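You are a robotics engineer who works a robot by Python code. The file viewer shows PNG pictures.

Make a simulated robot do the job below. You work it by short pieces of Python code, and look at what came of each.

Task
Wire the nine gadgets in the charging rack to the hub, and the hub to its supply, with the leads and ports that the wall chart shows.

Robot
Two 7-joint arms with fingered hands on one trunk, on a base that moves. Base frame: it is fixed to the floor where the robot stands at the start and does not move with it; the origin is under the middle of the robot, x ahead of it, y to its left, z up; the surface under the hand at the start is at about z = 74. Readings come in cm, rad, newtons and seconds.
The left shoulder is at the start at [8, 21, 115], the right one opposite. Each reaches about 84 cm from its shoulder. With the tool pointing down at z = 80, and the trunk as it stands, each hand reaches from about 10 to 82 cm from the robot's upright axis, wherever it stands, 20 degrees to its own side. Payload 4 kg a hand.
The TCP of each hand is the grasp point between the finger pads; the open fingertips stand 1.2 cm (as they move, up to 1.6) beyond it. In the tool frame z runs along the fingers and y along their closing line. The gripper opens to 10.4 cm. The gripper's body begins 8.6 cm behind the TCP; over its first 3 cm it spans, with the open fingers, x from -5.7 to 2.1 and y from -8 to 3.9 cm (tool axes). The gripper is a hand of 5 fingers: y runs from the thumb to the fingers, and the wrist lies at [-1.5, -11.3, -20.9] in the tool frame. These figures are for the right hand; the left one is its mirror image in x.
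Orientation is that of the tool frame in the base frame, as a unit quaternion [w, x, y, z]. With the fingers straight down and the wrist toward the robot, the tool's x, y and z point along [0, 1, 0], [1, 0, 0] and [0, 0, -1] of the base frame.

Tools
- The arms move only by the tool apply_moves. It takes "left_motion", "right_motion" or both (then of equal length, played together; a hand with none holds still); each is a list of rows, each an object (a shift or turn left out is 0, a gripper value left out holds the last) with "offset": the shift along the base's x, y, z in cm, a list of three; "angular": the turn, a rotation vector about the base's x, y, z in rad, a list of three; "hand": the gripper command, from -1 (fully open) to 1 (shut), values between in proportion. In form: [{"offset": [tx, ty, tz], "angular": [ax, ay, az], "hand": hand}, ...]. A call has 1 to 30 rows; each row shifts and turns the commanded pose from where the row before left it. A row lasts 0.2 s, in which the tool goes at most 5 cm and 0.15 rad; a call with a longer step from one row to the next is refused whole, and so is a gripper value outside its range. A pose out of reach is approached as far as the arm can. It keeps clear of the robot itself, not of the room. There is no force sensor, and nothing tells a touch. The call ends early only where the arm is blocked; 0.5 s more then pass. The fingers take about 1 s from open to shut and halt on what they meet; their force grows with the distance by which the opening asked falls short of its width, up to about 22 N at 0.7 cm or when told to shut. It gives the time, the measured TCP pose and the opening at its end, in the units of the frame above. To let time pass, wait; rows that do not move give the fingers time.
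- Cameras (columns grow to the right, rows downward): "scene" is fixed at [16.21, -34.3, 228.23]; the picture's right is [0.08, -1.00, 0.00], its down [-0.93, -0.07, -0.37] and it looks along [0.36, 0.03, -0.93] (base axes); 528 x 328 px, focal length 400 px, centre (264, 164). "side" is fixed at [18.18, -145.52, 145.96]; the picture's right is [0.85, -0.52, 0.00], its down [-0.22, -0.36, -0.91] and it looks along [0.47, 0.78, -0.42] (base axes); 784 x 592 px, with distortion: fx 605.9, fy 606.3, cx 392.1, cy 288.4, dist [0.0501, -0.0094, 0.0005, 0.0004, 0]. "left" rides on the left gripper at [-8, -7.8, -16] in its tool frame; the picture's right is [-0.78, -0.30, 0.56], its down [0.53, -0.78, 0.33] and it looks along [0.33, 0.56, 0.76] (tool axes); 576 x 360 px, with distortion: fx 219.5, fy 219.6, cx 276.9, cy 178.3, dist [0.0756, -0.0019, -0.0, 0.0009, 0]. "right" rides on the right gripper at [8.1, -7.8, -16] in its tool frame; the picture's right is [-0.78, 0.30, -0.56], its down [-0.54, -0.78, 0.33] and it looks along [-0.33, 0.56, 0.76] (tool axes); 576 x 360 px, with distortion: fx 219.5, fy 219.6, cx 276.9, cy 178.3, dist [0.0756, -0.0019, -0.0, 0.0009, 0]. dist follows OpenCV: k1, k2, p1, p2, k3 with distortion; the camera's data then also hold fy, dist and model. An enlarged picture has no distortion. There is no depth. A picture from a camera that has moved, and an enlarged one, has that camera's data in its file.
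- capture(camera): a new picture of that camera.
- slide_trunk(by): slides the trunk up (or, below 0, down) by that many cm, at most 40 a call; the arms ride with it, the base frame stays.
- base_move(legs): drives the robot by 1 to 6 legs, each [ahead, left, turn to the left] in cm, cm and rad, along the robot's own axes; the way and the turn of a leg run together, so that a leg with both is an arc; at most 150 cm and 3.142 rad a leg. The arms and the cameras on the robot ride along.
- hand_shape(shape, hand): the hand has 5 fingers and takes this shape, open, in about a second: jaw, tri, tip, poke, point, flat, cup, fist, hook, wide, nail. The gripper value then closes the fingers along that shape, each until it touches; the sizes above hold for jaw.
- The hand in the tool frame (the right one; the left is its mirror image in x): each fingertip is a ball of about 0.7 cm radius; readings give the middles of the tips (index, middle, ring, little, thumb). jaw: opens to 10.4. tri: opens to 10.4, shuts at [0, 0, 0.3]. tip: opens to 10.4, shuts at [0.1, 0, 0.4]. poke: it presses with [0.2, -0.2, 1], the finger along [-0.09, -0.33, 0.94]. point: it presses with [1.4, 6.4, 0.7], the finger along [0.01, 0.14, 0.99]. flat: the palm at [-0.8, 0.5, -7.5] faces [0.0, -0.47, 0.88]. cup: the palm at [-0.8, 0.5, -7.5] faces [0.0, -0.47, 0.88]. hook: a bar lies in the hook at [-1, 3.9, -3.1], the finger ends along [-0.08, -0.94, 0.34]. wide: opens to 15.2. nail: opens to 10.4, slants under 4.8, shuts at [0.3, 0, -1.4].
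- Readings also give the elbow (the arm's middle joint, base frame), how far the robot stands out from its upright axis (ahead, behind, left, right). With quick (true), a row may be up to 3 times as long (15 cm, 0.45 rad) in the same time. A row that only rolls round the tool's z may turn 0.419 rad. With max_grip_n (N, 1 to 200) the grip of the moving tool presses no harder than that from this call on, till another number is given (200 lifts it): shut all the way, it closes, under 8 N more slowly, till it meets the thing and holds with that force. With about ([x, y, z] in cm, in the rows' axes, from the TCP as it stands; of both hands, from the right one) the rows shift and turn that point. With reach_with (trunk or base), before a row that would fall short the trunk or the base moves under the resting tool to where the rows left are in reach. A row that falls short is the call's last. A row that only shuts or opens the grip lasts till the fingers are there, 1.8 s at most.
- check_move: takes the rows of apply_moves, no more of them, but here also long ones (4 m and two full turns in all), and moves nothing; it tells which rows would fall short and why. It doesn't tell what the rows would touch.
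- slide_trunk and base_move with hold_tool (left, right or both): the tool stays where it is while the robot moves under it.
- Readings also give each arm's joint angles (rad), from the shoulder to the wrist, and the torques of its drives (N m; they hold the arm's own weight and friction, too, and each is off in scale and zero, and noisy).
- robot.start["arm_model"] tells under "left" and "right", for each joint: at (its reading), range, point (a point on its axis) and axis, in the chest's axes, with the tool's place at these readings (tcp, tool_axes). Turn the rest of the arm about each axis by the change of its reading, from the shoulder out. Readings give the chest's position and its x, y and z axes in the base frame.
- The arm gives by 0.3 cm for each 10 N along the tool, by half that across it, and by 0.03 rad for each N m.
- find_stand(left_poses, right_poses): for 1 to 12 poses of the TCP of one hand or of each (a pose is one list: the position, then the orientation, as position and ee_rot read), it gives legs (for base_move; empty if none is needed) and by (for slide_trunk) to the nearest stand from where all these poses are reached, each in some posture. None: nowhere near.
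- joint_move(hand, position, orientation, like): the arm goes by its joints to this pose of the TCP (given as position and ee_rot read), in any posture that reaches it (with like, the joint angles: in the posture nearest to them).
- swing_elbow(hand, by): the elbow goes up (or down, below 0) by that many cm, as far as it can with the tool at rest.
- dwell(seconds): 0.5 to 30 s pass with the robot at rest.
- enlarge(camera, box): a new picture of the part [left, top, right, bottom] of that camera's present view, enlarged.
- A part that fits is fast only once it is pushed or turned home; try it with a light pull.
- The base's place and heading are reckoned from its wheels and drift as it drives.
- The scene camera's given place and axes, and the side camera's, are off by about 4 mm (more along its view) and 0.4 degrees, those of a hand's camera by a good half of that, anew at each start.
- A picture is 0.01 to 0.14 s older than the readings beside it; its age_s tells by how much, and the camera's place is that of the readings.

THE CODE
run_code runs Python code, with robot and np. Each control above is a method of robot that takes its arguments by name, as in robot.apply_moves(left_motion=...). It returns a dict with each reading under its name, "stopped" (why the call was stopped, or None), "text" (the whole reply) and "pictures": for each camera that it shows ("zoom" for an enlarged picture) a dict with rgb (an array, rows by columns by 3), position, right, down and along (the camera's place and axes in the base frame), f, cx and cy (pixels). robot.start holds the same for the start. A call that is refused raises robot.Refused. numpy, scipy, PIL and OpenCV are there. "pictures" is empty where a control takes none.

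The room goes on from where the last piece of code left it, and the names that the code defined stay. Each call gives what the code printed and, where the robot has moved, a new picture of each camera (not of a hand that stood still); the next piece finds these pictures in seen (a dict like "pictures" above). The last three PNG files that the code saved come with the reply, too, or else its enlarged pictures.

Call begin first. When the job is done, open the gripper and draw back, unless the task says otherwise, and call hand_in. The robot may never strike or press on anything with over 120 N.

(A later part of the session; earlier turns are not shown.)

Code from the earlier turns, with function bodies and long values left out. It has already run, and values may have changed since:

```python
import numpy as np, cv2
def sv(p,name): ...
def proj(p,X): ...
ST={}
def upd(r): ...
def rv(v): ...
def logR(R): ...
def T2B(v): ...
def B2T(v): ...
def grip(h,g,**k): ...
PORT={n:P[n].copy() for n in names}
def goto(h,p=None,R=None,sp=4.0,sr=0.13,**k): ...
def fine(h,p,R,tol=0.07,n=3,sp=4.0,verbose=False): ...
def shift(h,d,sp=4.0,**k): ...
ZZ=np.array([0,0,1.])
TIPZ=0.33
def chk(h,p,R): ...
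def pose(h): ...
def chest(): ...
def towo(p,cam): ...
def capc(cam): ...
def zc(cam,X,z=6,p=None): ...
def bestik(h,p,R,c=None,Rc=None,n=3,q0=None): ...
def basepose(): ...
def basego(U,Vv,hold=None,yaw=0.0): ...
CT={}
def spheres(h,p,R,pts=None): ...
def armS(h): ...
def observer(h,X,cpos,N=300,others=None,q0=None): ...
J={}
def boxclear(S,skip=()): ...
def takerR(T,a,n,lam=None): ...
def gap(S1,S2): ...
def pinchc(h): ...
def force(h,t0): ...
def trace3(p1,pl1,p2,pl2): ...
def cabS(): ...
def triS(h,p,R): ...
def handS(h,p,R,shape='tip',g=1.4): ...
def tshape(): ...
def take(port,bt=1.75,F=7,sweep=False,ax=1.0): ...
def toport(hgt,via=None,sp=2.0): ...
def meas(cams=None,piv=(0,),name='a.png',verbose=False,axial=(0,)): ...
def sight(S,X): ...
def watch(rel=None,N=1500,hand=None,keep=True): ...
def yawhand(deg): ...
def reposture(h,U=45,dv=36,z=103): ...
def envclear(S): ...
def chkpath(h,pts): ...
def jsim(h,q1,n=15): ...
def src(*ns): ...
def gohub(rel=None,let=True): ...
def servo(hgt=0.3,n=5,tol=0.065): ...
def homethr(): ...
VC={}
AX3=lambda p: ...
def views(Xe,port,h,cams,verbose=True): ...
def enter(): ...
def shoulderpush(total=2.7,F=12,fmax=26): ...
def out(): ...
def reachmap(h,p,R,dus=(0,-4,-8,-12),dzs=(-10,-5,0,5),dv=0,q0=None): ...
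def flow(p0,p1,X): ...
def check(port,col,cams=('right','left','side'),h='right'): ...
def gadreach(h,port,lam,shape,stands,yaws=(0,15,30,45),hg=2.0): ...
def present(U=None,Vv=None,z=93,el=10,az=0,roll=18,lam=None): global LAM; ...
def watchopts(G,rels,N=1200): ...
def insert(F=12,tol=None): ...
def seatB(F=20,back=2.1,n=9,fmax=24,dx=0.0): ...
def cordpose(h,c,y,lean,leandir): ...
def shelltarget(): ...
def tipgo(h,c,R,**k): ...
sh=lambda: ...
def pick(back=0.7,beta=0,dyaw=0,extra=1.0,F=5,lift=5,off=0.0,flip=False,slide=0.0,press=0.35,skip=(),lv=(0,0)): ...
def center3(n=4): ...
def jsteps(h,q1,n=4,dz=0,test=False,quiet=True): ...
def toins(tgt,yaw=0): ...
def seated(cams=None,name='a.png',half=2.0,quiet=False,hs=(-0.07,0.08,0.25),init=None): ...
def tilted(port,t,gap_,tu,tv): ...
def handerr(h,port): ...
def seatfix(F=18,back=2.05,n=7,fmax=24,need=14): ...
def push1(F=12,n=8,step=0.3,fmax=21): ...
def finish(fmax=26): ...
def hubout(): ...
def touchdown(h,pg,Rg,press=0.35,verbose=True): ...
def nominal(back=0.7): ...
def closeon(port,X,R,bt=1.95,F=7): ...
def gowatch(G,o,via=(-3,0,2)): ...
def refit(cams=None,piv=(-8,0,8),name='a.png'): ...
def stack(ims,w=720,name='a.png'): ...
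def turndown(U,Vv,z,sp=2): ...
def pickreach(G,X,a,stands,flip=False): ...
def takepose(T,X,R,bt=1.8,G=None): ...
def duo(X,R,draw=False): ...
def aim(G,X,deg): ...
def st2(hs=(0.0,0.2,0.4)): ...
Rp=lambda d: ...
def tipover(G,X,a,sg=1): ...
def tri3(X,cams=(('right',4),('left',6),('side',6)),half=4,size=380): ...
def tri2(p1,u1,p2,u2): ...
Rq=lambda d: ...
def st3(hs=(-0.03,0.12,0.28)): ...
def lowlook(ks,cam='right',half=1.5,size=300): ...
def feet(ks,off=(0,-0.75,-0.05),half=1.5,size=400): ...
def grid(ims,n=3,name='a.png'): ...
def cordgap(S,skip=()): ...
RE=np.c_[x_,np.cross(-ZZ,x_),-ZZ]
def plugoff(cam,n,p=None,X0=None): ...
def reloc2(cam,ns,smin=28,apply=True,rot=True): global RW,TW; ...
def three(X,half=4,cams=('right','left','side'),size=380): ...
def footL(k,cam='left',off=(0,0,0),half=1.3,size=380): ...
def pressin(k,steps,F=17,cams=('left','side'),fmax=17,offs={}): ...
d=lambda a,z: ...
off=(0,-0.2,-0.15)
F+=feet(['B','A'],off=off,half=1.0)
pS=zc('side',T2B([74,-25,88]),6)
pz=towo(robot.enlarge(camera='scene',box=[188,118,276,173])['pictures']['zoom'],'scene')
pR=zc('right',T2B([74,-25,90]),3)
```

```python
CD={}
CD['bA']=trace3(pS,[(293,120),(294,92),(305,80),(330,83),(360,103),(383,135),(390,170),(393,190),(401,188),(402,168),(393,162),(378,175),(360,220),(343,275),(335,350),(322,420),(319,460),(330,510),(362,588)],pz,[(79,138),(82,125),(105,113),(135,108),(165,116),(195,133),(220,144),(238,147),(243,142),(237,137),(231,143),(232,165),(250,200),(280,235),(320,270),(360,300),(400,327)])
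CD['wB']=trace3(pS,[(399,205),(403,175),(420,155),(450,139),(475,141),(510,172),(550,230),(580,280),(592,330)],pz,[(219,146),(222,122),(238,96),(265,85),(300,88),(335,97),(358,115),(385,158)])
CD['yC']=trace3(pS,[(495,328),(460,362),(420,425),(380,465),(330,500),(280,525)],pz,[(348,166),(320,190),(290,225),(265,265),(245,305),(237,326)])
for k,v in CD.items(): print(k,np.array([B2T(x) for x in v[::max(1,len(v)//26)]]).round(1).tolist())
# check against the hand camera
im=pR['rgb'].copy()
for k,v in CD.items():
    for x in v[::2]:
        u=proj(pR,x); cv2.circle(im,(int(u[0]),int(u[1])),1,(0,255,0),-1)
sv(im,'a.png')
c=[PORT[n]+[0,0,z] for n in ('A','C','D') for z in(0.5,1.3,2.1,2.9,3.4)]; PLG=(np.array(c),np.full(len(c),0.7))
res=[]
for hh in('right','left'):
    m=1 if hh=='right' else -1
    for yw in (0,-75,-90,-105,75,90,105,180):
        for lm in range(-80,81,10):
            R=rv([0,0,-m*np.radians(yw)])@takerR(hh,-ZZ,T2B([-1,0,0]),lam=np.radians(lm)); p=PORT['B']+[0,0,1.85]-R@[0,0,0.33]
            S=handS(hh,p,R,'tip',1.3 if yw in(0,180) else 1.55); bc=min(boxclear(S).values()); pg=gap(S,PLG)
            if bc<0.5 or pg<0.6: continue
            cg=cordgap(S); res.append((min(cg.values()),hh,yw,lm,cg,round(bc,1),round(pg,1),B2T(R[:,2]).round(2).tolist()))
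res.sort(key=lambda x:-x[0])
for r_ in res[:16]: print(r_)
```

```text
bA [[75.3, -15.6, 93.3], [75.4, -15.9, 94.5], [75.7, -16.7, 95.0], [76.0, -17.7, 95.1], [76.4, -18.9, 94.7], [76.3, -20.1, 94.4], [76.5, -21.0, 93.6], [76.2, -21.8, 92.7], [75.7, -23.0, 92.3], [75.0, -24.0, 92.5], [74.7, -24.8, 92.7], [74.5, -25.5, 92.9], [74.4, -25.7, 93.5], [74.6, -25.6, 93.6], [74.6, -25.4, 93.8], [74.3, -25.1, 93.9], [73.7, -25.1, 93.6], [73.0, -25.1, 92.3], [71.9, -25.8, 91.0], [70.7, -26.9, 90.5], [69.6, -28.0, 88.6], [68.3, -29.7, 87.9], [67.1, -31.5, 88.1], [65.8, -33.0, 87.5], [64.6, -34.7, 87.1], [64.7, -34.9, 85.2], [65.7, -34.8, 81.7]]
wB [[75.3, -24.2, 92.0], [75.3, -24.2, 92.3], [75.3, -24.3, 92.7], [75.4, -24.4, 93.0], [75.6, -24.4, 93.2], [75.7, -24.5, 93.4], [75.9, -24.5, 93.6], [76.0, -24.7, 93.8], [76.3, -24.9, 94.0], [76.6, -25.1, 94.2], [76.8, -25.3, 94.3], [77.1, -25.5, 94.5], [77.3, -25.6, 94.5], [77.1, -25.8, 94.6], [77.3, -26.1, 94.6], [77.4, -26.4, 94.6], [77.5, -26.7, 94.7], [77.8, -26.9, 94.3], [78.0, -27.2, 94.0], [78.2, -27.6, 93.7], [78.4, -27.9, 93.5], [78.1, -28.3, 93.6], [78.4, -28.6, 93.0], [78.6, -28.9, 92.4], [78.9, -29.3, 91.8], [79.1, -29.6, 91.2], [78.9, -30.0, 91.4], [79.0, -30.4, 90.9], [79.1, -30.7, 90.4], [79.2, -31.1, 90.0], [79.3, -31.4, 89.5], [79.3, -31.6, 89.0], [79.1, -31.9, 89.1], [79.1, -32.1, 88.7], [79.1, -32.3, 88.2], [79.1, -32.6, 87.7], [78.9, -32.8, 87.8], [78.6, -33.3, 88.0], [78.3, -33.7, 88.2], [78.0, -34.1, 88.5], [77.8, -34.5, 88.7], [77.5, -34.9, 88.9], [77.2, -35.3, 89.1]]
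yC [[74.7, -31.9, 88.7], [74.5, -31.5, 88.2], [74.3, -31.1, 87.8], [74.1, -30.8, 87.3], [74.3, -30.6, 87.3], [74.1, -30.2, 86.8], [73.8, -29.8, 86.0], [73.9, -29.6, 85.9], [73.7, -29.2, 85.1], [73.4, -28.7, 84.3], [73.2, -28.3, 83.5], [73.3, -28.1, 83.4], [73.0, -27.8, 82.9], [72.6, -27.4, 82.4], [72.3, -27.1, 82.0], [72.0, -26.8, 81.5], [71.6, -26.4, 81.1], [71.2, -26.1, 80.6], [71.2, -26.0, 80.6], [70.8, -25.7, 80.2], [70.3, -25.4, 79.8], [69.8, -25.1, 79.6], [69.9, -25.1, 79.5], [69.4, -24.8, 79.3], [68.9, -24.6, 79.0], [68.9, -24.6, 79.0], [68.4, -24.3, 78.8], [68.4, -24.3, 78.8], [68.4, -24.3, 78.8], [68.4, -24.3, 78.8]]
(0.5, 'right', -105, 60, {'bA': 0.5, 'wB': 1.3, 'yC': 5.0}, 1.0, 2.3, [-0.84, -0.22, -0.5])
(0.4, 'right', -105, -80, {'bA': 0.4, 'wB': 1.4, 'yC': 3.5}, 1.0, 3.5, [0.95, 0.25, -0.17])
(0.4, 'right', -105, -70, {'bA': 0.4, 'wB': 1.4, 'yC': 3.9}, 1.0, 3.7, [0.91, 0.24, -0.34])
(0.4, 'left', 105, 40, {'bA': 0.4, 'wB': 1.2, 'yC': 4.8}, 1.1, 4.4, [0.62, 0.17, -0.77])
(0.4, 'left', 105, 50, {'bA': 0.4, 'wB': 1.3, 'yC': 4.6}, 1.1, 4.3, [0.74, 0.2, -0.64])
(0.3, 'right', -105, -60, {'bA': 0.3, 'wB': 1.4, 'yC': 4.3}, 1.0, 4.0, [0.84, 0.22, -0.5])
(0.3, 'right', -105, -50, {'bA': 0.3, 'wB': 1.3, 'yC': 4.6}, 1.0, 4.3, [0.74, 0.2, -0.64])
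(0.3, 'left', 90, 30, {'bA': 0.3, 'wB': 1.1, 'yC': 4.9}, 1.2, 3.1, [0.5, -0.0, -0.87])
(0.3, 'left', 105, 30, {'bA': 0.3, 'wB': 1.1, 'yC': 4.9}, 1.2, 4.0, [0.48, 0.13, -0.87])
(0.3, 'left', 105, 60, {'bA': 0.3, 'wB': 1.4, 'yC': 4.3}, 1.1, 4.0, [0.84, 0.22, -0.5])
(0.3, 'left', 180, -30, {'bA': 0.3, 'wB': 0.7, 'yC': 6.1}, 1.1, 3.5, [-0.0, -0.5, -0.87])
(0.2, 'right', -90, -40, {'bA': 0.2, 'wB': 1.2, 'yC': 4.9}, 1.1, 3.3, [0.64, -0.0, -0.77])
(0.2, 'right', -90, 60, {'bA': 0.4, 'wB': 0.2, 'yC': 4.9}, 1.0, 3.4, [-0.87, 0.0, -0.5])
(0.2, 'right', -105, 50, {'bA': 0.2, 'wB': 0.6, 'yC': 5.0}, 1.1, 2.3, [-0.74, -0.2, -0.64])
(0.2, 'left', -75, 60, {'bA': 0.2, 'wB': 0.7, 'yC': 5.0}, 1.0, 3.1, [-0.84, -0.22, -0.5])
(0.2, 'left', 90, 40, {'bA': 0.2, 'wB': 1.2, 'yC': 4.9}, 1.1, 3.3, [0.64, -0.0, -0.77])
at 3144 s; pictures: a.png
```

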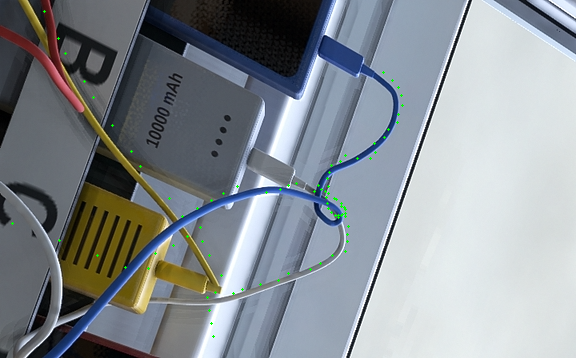

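```python
c_,Rc=chest(); u,v,a=basepose()
for lm in(-25,-35,-45):
    R=rv([0,0,np.radians(90)])@takerR('right',-ZZ,T2B([-1,0,0]),lam=np.radians(lm)); p=PORT['B']+[0,0,1.9]-R@[0,0,0.33]
    print(lm,[B2T(R[:,i]).round(2).tolist() for i in range(3)],'cam',B2T(p+R@CT['right'][0]).round(0))
    for g_,dv in((1.2,0),(1.6,0),(2.4,-0.3)):
        print('   g',g_,[min(cordgap(handS('right',p-R[:,2]*t+T2B([0,dv,0]),R,'tip',g_)).values()) for t in(0,1,2,3,4,5,6,8)],boxclear(handS('right',p,R,'tip',g_)),round(gap(handS('right',p,R,'tip',g_),PLG),1))
    print('   reach',[(U,Vv,round(min(bestik('right',p-R[:,2]*t,R,c_+T2B([U-u,Vv-v,0]),Rc,n=2)[0] for t in(0,9)),2)) for U,Vv in((-7.6,-30.6),(0,-30),(0,-20),(0,-10),(-6,-15))])
```

```text
-25 [[-0.91, 0.0, -0.42], [0.0, 1.0, 0.0], [0.42, -0.0, -0.91]] cam [ 61. -32. 101.]
   g 1.2 [-0.2, -0.4, -0.4, -0.6, -0.6, 0.4, 1.4, 3.3] {'B': 1.12, 'A': 2.35, 'rackback': 4.68, 'C': 5.58} 3.3
   g 1.6 [-0.1, -0.1, -0.3, -0.3, -0.3, 0.5, 1.4, 3.4] {'B': 1.12, 'A': 2.09, 'rackback': 4.68, 'C': 5.29} 3.0
   g 2.4 [0.1, 0.8, 0.6, 0.4, 0.4, 1.0, 1.8, 3.6] {'B': 1.12, 'A': 1.48, 'rackback': 4.68, 'C': 4.77} 2.2
   reach [(-7.6, -30.6, -44.16), (0, -30, -10.41), (0, -20, -2.37), (0, -10, -21.42), (-6, -15, -40.35)]
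-35 [[-0.82, 0.0, -0.57], [0.0, 1.0, 0.0], [0.57, -0.0, -0.82]] cam [ 59. -32.  99.]
   g 1.2 [-0.0, -0.3, -0.4, -0.7, -0.2, 0.7, 1.6, 3.5] {'B': 1.11, 'A': 2.3, 'rackback': 4.66, 'C': 5.58} 3.5
   g 1.6 [0.3, 0.0, -0.2, -0.3, -0.0, 0.8, 1.6, 3.6] {'B': 1.11, 'A': 2.04, 'rackback': 4.66, 'C': 5.29} 3.2
   g 2.4 [0.2, 0.8, 0.8, 0.5, 0.7, 1.4, 2.1, 3.8] {'B': 1.11, 'A': 1.45, 'rackback': 4.66, 'C': 4.77} 2.5
   reach [(-7.6, -30.6, -39.22), (0, -30, -2.51), (0, -20, 0.34), (0, -10, 0.36), (-6, -15, -15.14)]
-45 [[-0.71, 0.0, -0.71], [0.0, 1.0, 0.0], [0.71, -0.0, -0.71]] cam [ 58. -32.  96.]
   g 1.2 [-0.2, -0.5, -0.7, -0.8, -0.1, 0.8, 1.8, 3.8] {'B': 1.1, 'A': 2.25, 'rackback': 4.65, 'C': 5.57} 3.7
   g 1.6 [0.2, -0.1, -0.4, -0.6, -0.2, 0.8, 1.8, 3.8] {'B': 1.1, 'A': 1.99, 'rackback': 4.65, 'C': 5.29} 3.4
   g 2.4 [0.4, 0.9, 0.6, 0.4, 0.6, 1.2, 2.1, 4.0] {'B': 1.1, 'A': 1.41, 'rackback': 4.65, 'C': 4.76} 2.7
   reach [(-7.6, -30.6, -14.05), (0, -30, 0.41), (0, -20, 0.6), (0, -10, 0.61), (-6, -15, -22.18)]
at 3144 s; pictures: none, as the robot has not moved
```

```python
RB=rv([0,0,np.radians(90)])@takerR('right',-ZZ,T2B([-1,0,0]),lam=np.radians(-45)); zb=RB[:,2].copy()
pT=PORT['B']+[0,0,1.95]-RB@np.array([0.15,-0.1,TIPZ])
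pm=T2B([48,-42,104]); c=chk('right',pm,RB); print(c)
if c.startswith('every'):
    goto('right',pm,RB); basego(0.5,-15)
    print(chkpath('right',[(pT-zb*11,RB),(pT,RB)]))
    goto('right',pT-zb*11+T2B([0,-0.3,0]),RB,sp=2.5); grip('right',0.48)
    print(ST['right_joint angles'],B2T(ST['right_elbow']),ST['right_fingertips'][0],ST['right_fingertips'][4])
    sv(reloc2('right',['A','B']),'a.png')
```

```text
every row is in reach
base [ -0.05 -14.97  -0.01] None
every row is in reach
[0.599, 1.21, -1.297, 1.279, 1.421, -0.77, -1.365] [ 28.26 -55.78 109.29] [0.0, 2.0, 0.37] [-0.03, -2.18, 0.28]
   A [-0.37 -1.23  0.  ] [67.]
   B [-0.17 -1.12  0.  ] [51.]
reloc2 [ 0.13  1.18 -0.02]
at 3152 s; pictures: scene, right, left, side, a.png
```

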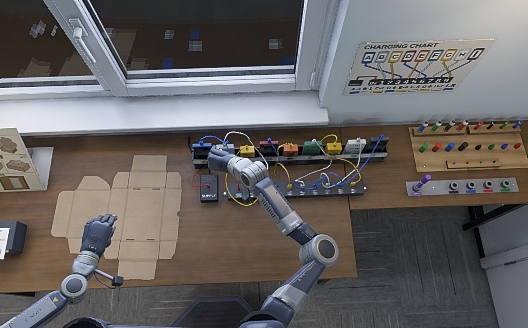

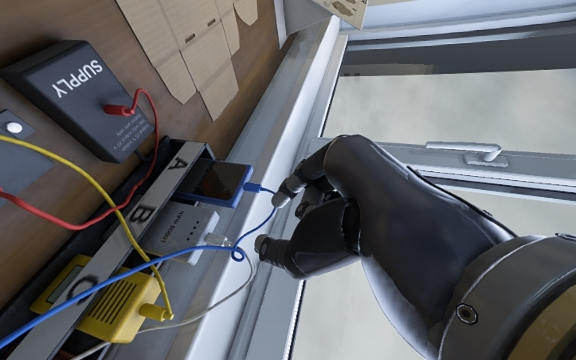

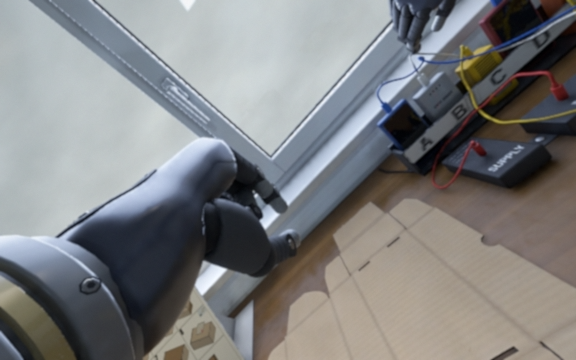

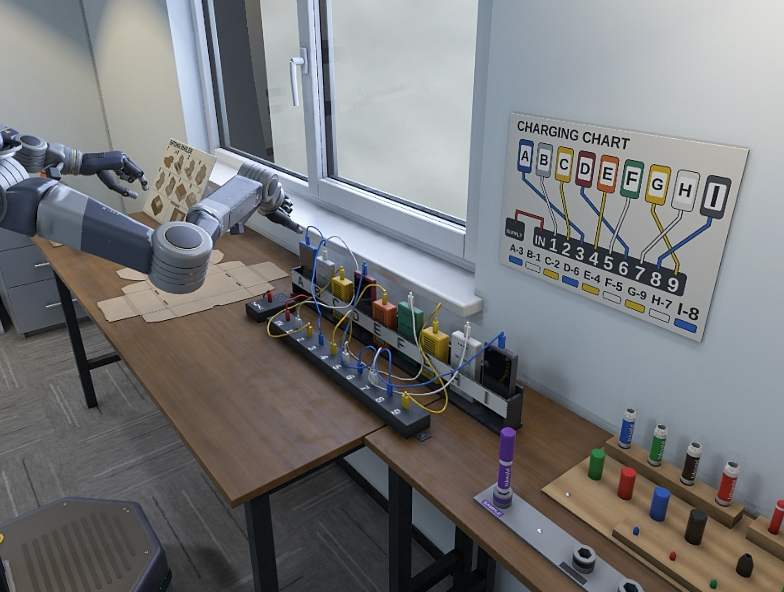

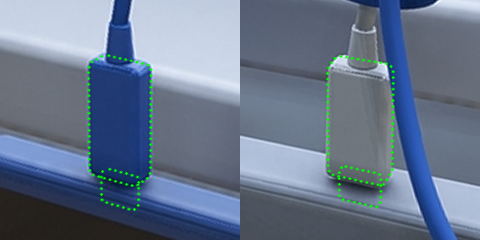

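```python
im=reloc2('right',['A','B','SUP'])
J.update(port='B',t='C',col='white',h='right',cams=('right','left','side'),X=PORT['B'].copy(),R=RE.copy()); VC.clear()
oth=armS('right')+spheres('right',pT,RB)+spheres('right',pT-zb*5,RB)
cands=[]
for rel in ([-8,28,8],[-12,28,7],[-16,26,7]):
    ob=observer('left',PORT['B']+[0,0,1],PORT['B']+T2B(rel),N=2000,others=oth,q0=ST['left_joint angles'])
    ob=[o for o in ob if o[4]>3.5]
    print(rel,len(ob),[(B2T(o[1]).round(0).tolist(),B2T(o[1]+o[2]@CT['left'][0]-PORT['B']).round(0).tolist(),round(o[4],1),round(o[5],2)) for o in ob[:3]]); cands.append(ob)
```

```text
A [-0.02 -0.08  0.  ] [69.]
   B [0.02 0.04 0.  ] [51.]
   SUP [0.15 0.38 0.  ] [63.]
reloc2 [-0.04 -0.05  0.  ]
[-8, 28, 8] 3 [([75.0, -8.0, 103.0], [-12.0, 29.0, 7.0], np.float64(4.3), 0.38), ([75.0, -5.0, 105.0], [-12.0, 31.0, 8.0], np.float64(4.5), 0.38), ([75.0, -6.0, 107.0], [-12.0, 30.0, 8.0], np.float64(4.6), 0.25)]
[-12, 28, 7] 1 [([75.0, -2.0, 104.0], [-16.0, 30.0, 7.0], np.float64(4.4), 0.2)]
[-16, 26, 7] 5 [([73.0, 1.0, 87.0], [-19.0, 26.0, 8.0], np.float64(5.2), 0.83), ([72.0, 1.0, 86.0], [-18.0, 28.0, 10.0], np.float64(5.3), 0.8), ([72.0, 1.0, 89.0], [-21.0, 28.0, 8.0], np.float64(6.0), 0.92)]
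at 3152 s; pictures: scene, side, 9216_zoom.png, 9217_zoom.png, 9218_zoom.png
```

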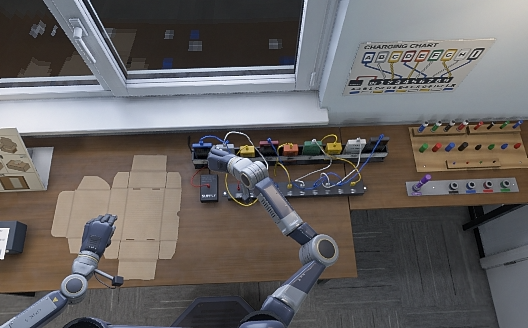

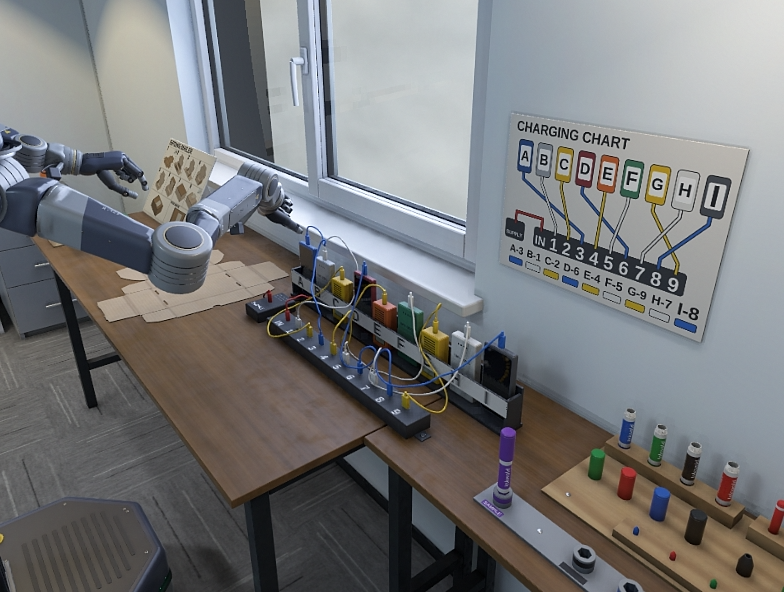

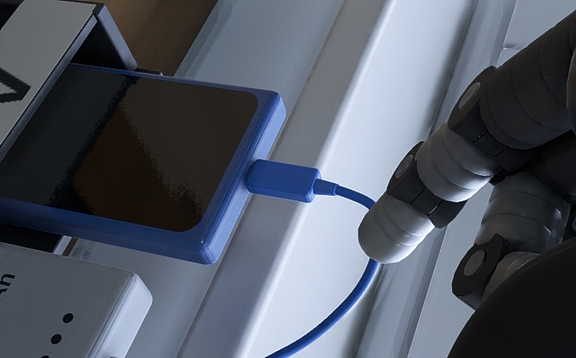

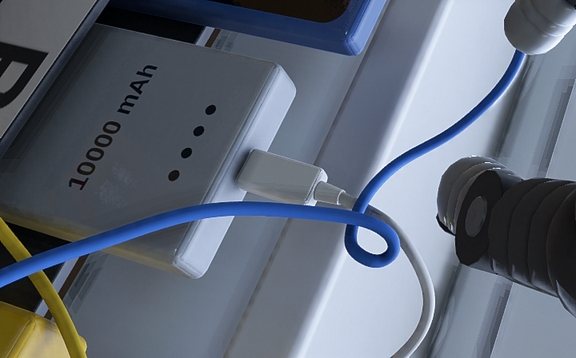

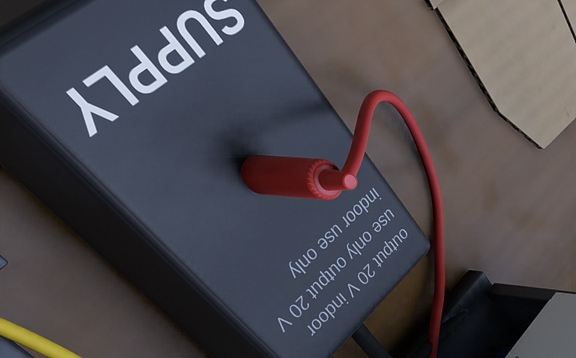

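```python
o=cands[0][1]
p0,R0=pose('left'); mn=99;me=99
for f in np.linspace(0,1,9):
    S=spheres('left',p0*(1-f)+o[1]*f+T2B([-3,3,2])*(1-abs(2*f-1)),rv(logR(o[2]@R0.T)*f)@R0); mn=min(mn,min(np.linalg.norm(a-b)-r1-r2 for a,r1 in S for b,r2 in oth)); me=min(me,envclear(S))
print(mn,me,np.linalg.norm(logR(o[2]@R0.T)))
if mn>4 and me>3: gowatch('left',o,via=(-3,3,2))
grip('right',0.42); print(ST['right_fingertips'][0],ST['right_fingertips'][4])
fine('right',pT-zb*5.5+T2B([0,-0.3,0]),RB,sp=1.2)
im=reloc2('right',['A','B'],rot=False)
sv(three(PORT['B']+[0,0,3.2],half=5),'a.png')
```

```text
10.160858241432884 4.4568096772472074 1.620866763711445
every row is in reach
cam [-11.85  30.97   7.67] [0.419, 0.997, -0.796, 0.766, -0.829, 0.932, 0.098]
[-0.06, 2.1, 0.38] [-0.04, -2.29, 0.33]
   A [0.25 0.05 0.  ] [73.]
   B [0.26 0.18 0.  ] [40.]
reloc2 [-0.24 -0.18  0.  ]
at 3162 s; pictures: scene, right, left, side, a.png
```

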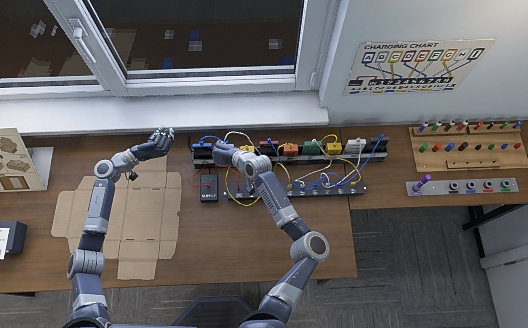

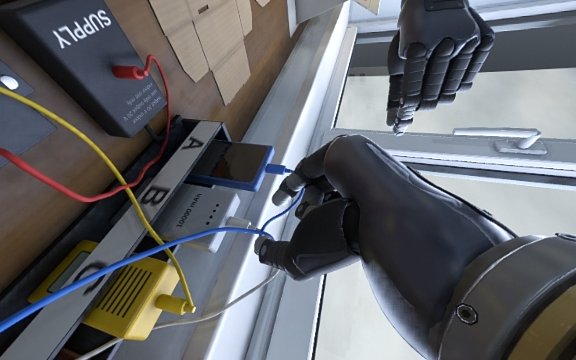

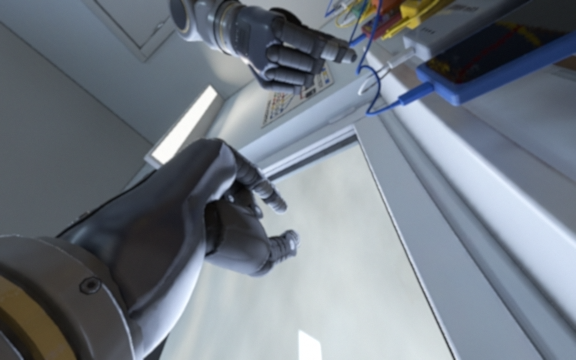

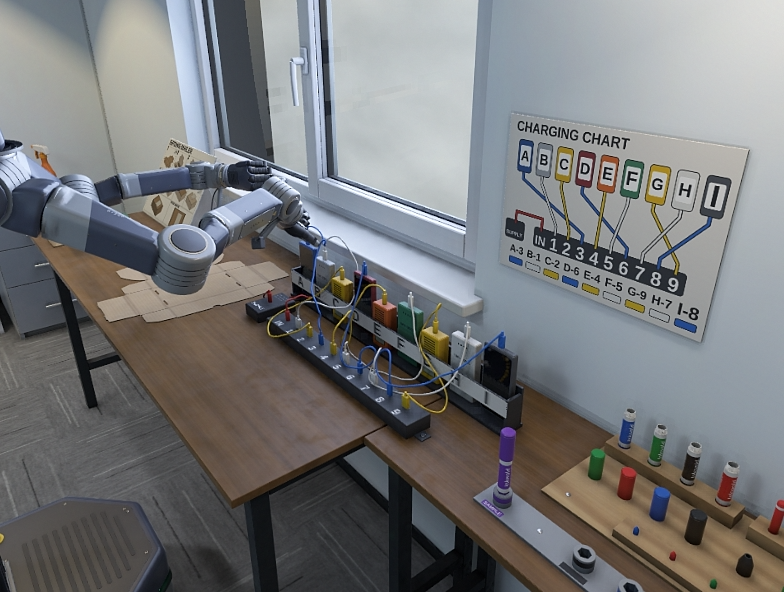

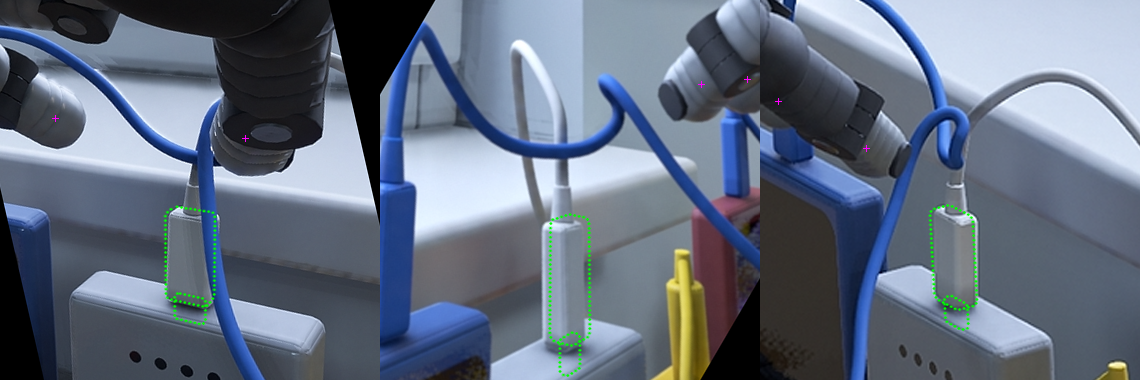

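```python
goto('right',pT-zb*5.0+T2B([0,-0.9,0]),RB,sp=0.6); goto('right',pT-zb*2.0+T2B([0,-0.8,0]),RB,sp=0.6)
a0=three(PORT['B']+[0,0,2.6],half=4)
goto('right',pT-zb*0.8+T2B([0,-0.4,0]),RB,sp=0.4); fine('right',pT+T2B([0,-0.2,0]),RB,sp=0.3); upd(robot.dwell(seconds=0.5))
sv(np.vstack([a0,three(PORT['B']+[0,0,2.0],half=3.2)]),'a.png')
```

```text
at 3168 s; pictures: scene, right, side, a.png
```

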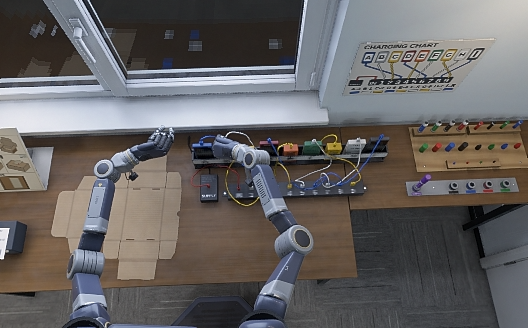

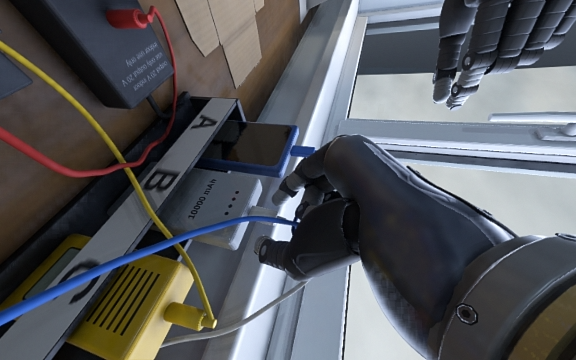

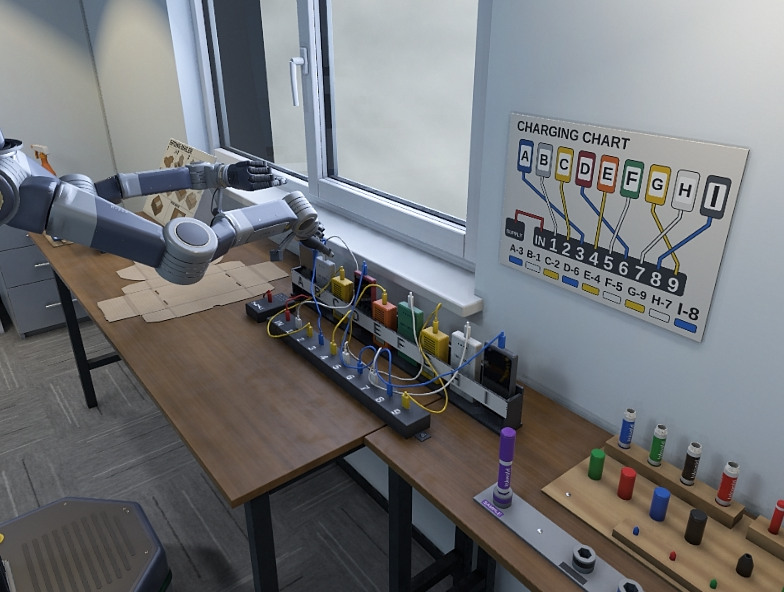

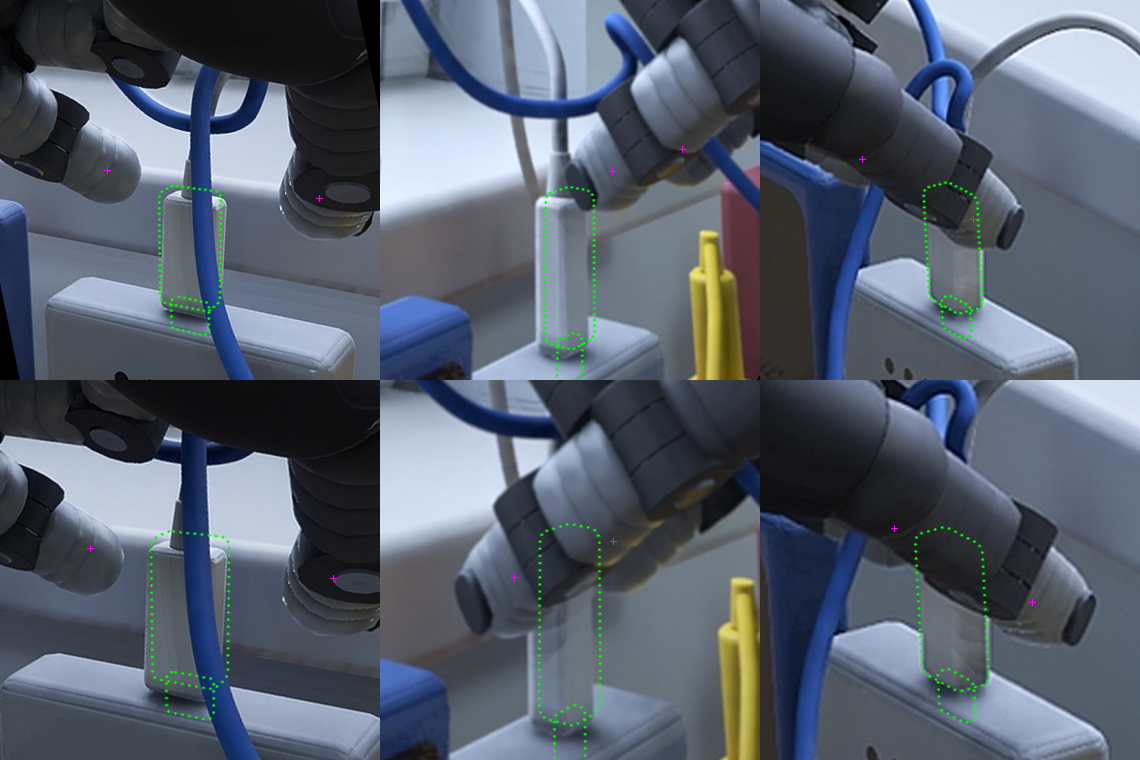

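```python
fine('right',pT+T2B([-0.05,0.05,0]),RB,sp=0.2); grip('right',0.66); upd(robot.dwell(seconds=0.5))
print(ST['right_fingertips'][0],ST['right_fingertips'][4],B2T(pinchc('right')-PORT['B']))
J['t0']=np.array(ST['right_joint torques'])
sv(three(PORT['B']+[0,0,1.6],half=2.4),'a.png')
```

```text
[0.0, 1.52, 0.41] [0.02, -1.71, 0.26] [0.07 0.11 2.07]
at 3170 s; pictures: scene, right, side, a.png
```

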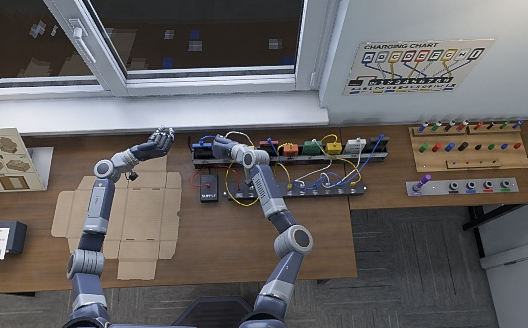

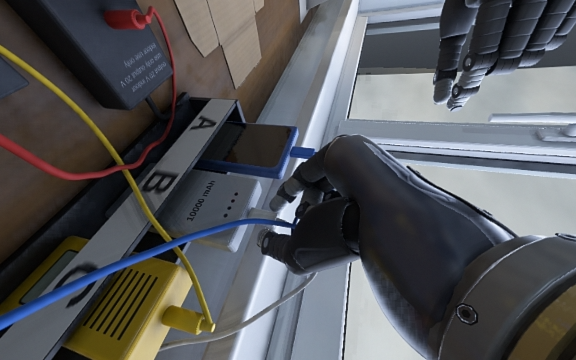

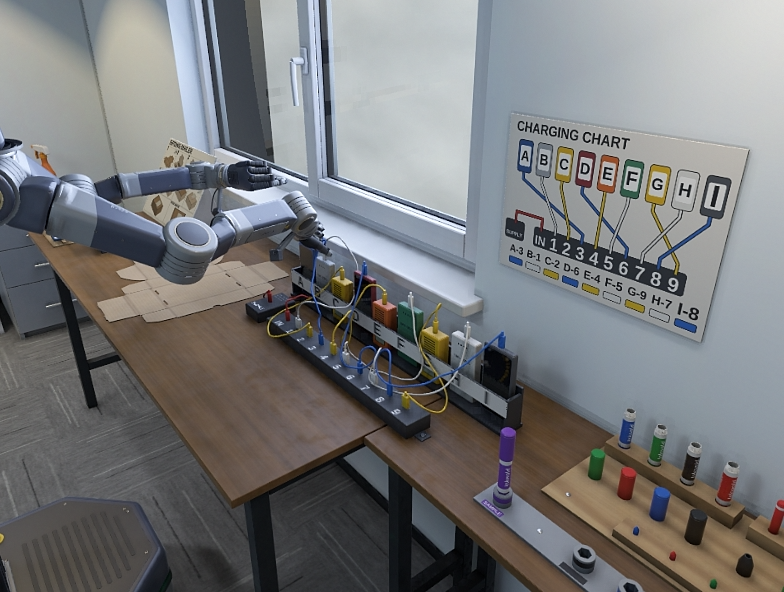

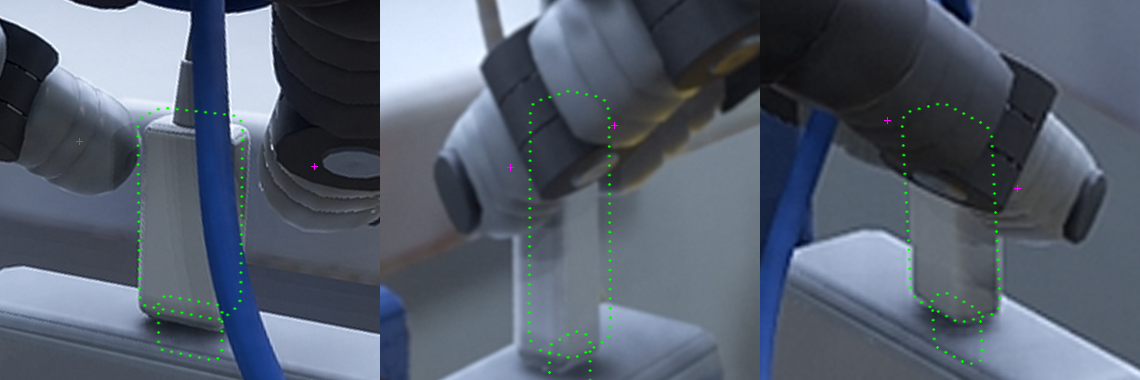

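```python
shift('right',T2B([-0.08,-0.03,0]),sp=0.13); upd(robot.dwell(seconds=0.5)); J['t0']=np.array(ST['right_joint torques'])
grip('right',1.0,max_grip_n=4); print(ST['right_fingertips'][0],ST['right_fingertips'][4],force('right',J['t0']),B2T(pinchc('right')-PORT['B']))
sv(np.vstack([three(PORT['B']+[0,0,1.6],half=2.4),np.hstack([footL('B',c,off=(0,0,-0.15)) for c in('right','left','side')])]),'a.png')
```

```text
[0.07, 1.1, 0.56] [0.04, -1.19, 0.27] [ 2.1  0.6 -1.7] [-0.16  0.11  2.01]
at 3173 s; pictures: scene, right, side, a.png
```

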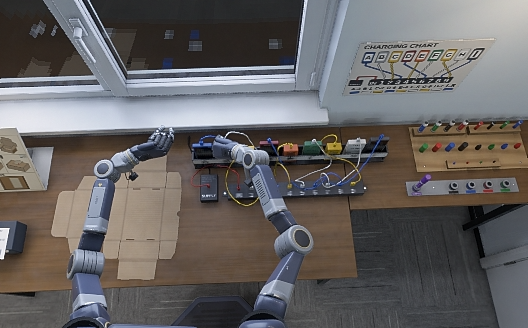

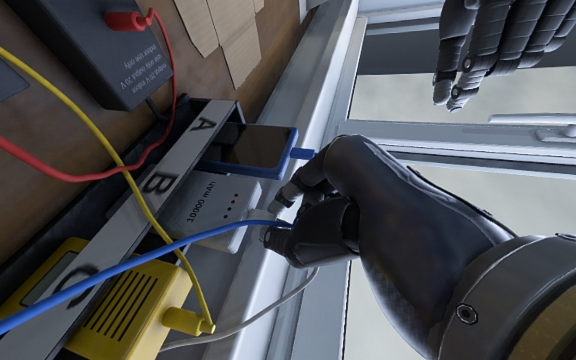

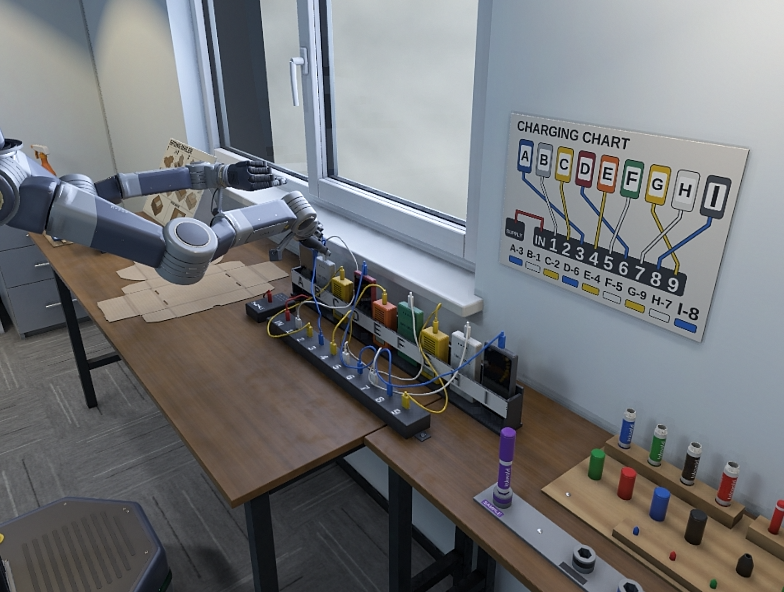

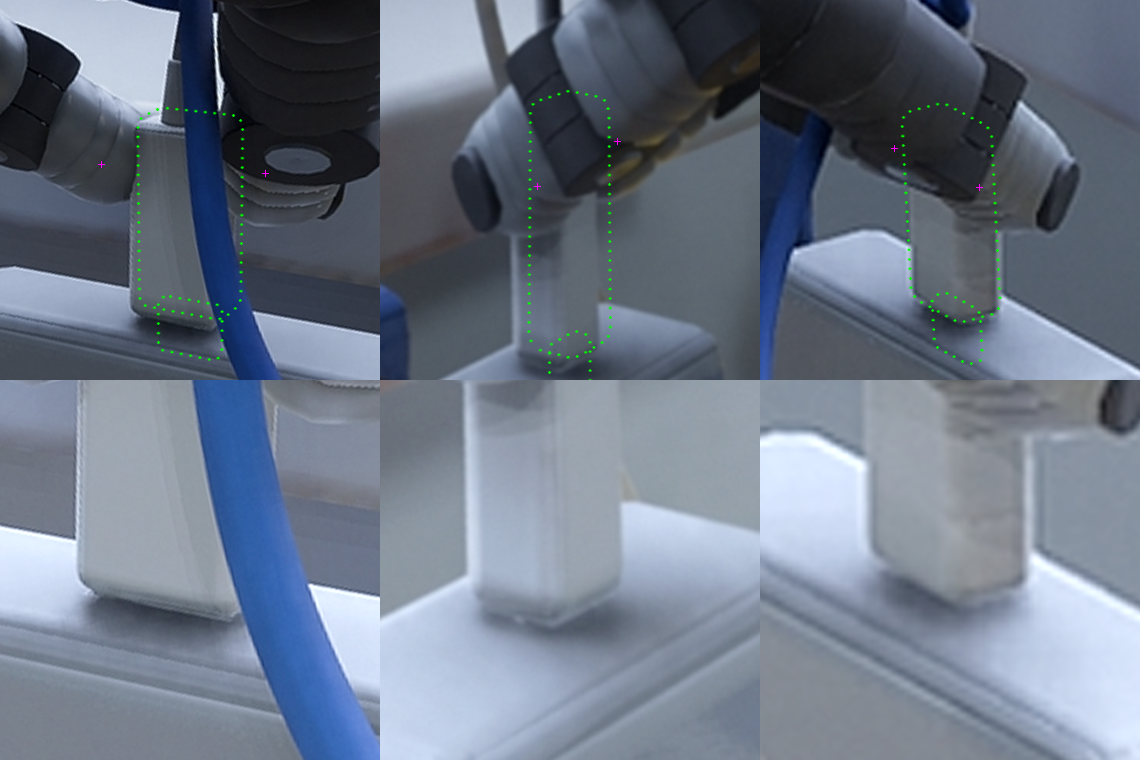

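```python
shift('right',[0,0,-0.1],sp=0.13)
sv(pressin('B',[(0,0,-0.12),(0,0,-0.15),(0,0,-0.15)],F=12,cams=('right','left','side'),fmax=11,offs={'left':(0,0,-0.15),'right':(0,0,-0.15)}),'a.png')
```

```text
[ 1.8  0.3 -4.8] [0.11, 0.95, 0.45] [-0.16, -1.22, 0.25] [-0.03  0.13  1.92]
[ 2.8  1.1 -6.9] [0.11, 0.95, 0.45] [-0.16, -1.22, 0.25] [-0.11  0.23  1.93]
[ 3.2  1.1 -8.2] [0.11, 0.95, 0.45] [-0.16, -1.22, 0.25] [-0.1   0.22  1.9 ]
at 3176 s; pictures: scene, side, a.png
```

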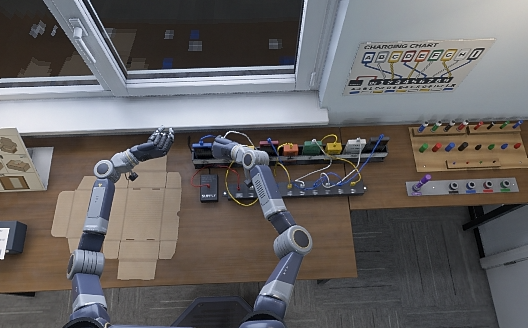

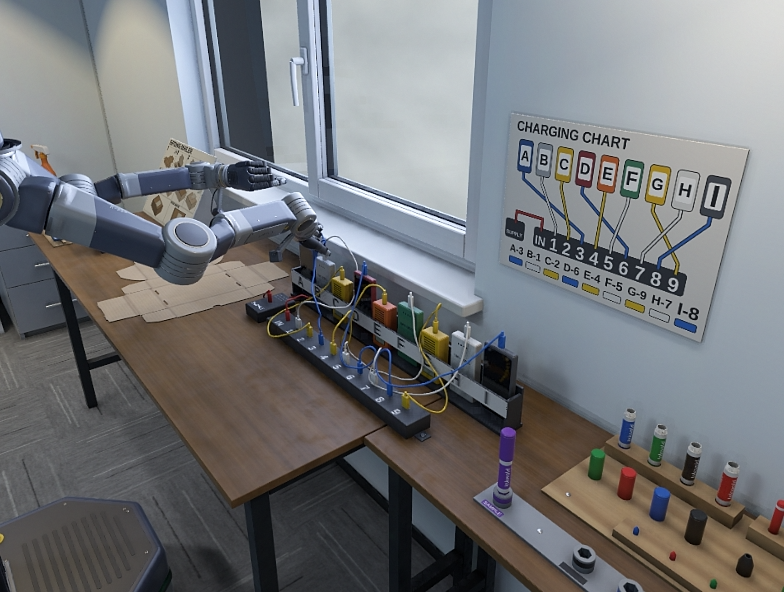

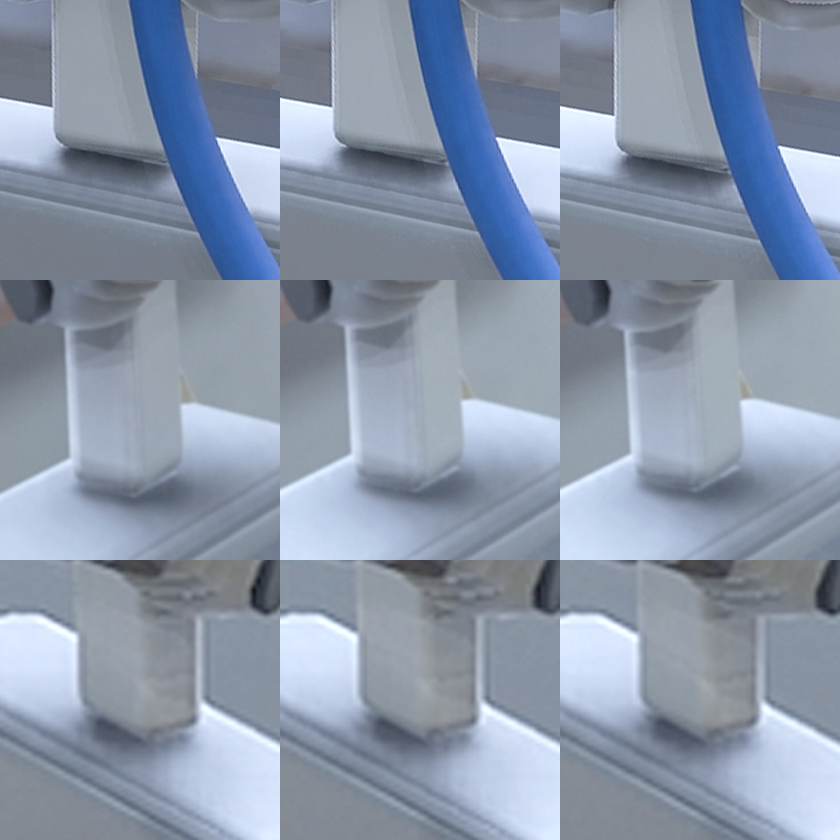

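```python
sv(pressin('B',[(-0.14,-0.1,-0.08),(-0.08,-0.06,-0.15),(0,0,-0.15)],F=None,cams=('right','left','side'),fmax=12,offs={'left':(0,0,-0.15),'right':(0,0,-0.15)}),'a.png')
```

```text
[-1.2 -0.7 -8. ] [0.11, 0.95, 0.45] [-0.17, -1.14, 0.33] [-0.07  0.25  1.9 ]
[  1.6  -0.8 -10.1] [0.11, 0.95, 0.45] [-0.17, -1.14, 0.33] [-0.08  0.18  1.86]
[-1.3 -0.7 -9.4] [0.11, 0.95, 0.45] [-0.32, -1.18, 0.32] [-0.28  0.12  1.78]
at 3177 s; pictures: scene, side, a.png
```

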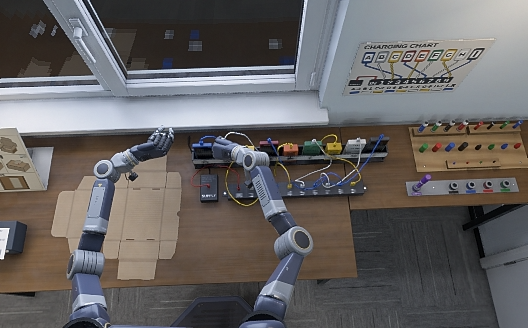

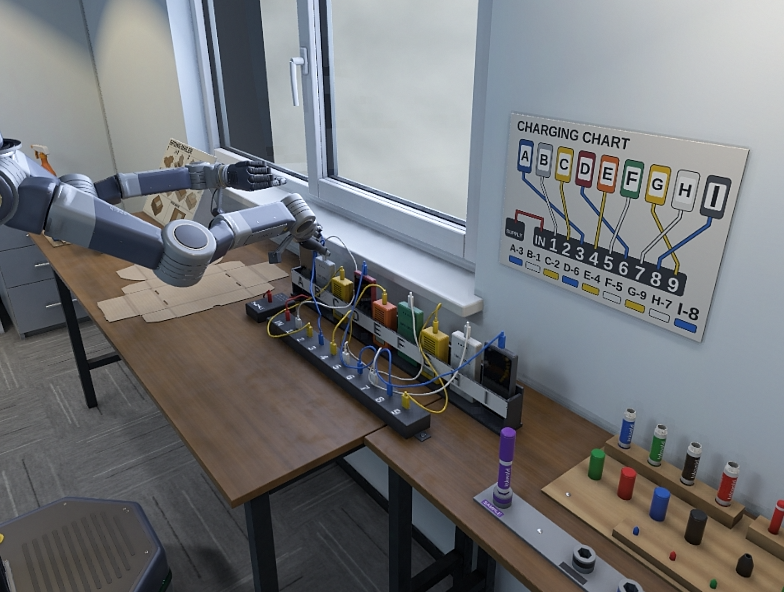

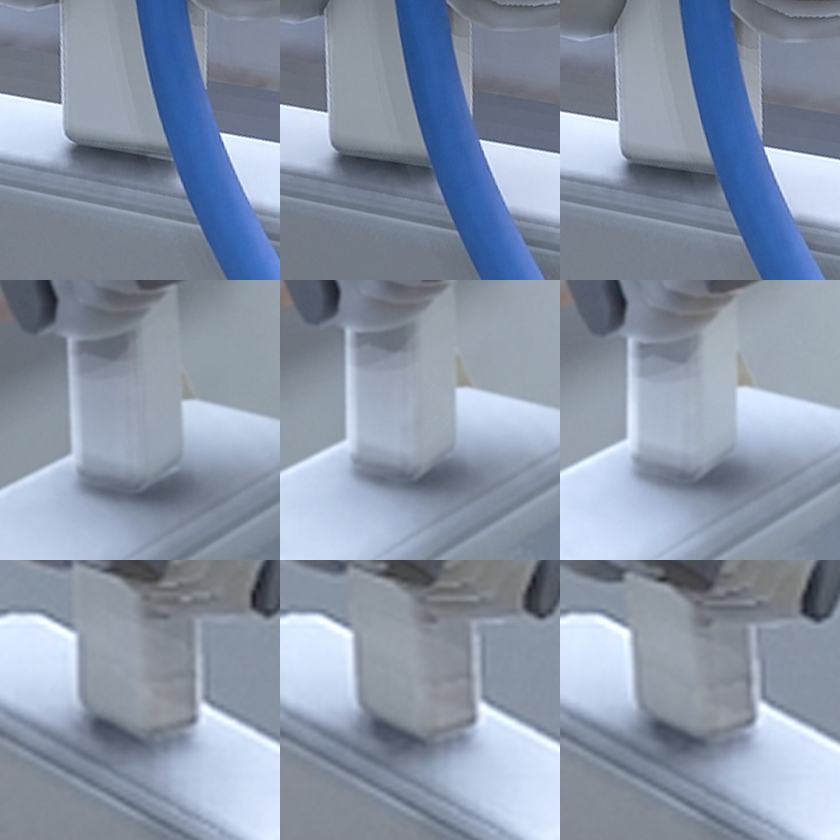

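```python
shift('right',T2B([0.06,0,0.25]),sp=0.13); print(force('right',J['t0']))
grip('right',0.45); print(ST['right_fingertips'][0],ST['right_fingertips'][4])
goto('right',pT-zb*0.6+T2B([0,-0.4,0]),RB,sp=0.4); goto('right',pT-zb*2.0+T2B([0,-0.8,0]),RB,sp=0.5); goto('right',pT-zb*5.5+T2B([0,-0.9,0]),RB,sp=0.8); goto('right',pT-zb*11+T2B([0,-0.9,0]),RB,sp=1.5)
robot.dwell(seconds=0.5)
sv(np.vstack([three(PORT['B']+[0,0,2.6],half=4.5),np.hstack([footL('B',c,off=(0,0,-0.15)) for c in('right','left','side')])]),'a.png')
```

```text
[-0.4 -0.4 -6.4]
[0.0, 2.24, 0.37] [0.0, -2.25, 0.33]
at 3184 s; pictures: scene, right, side, a.png
```

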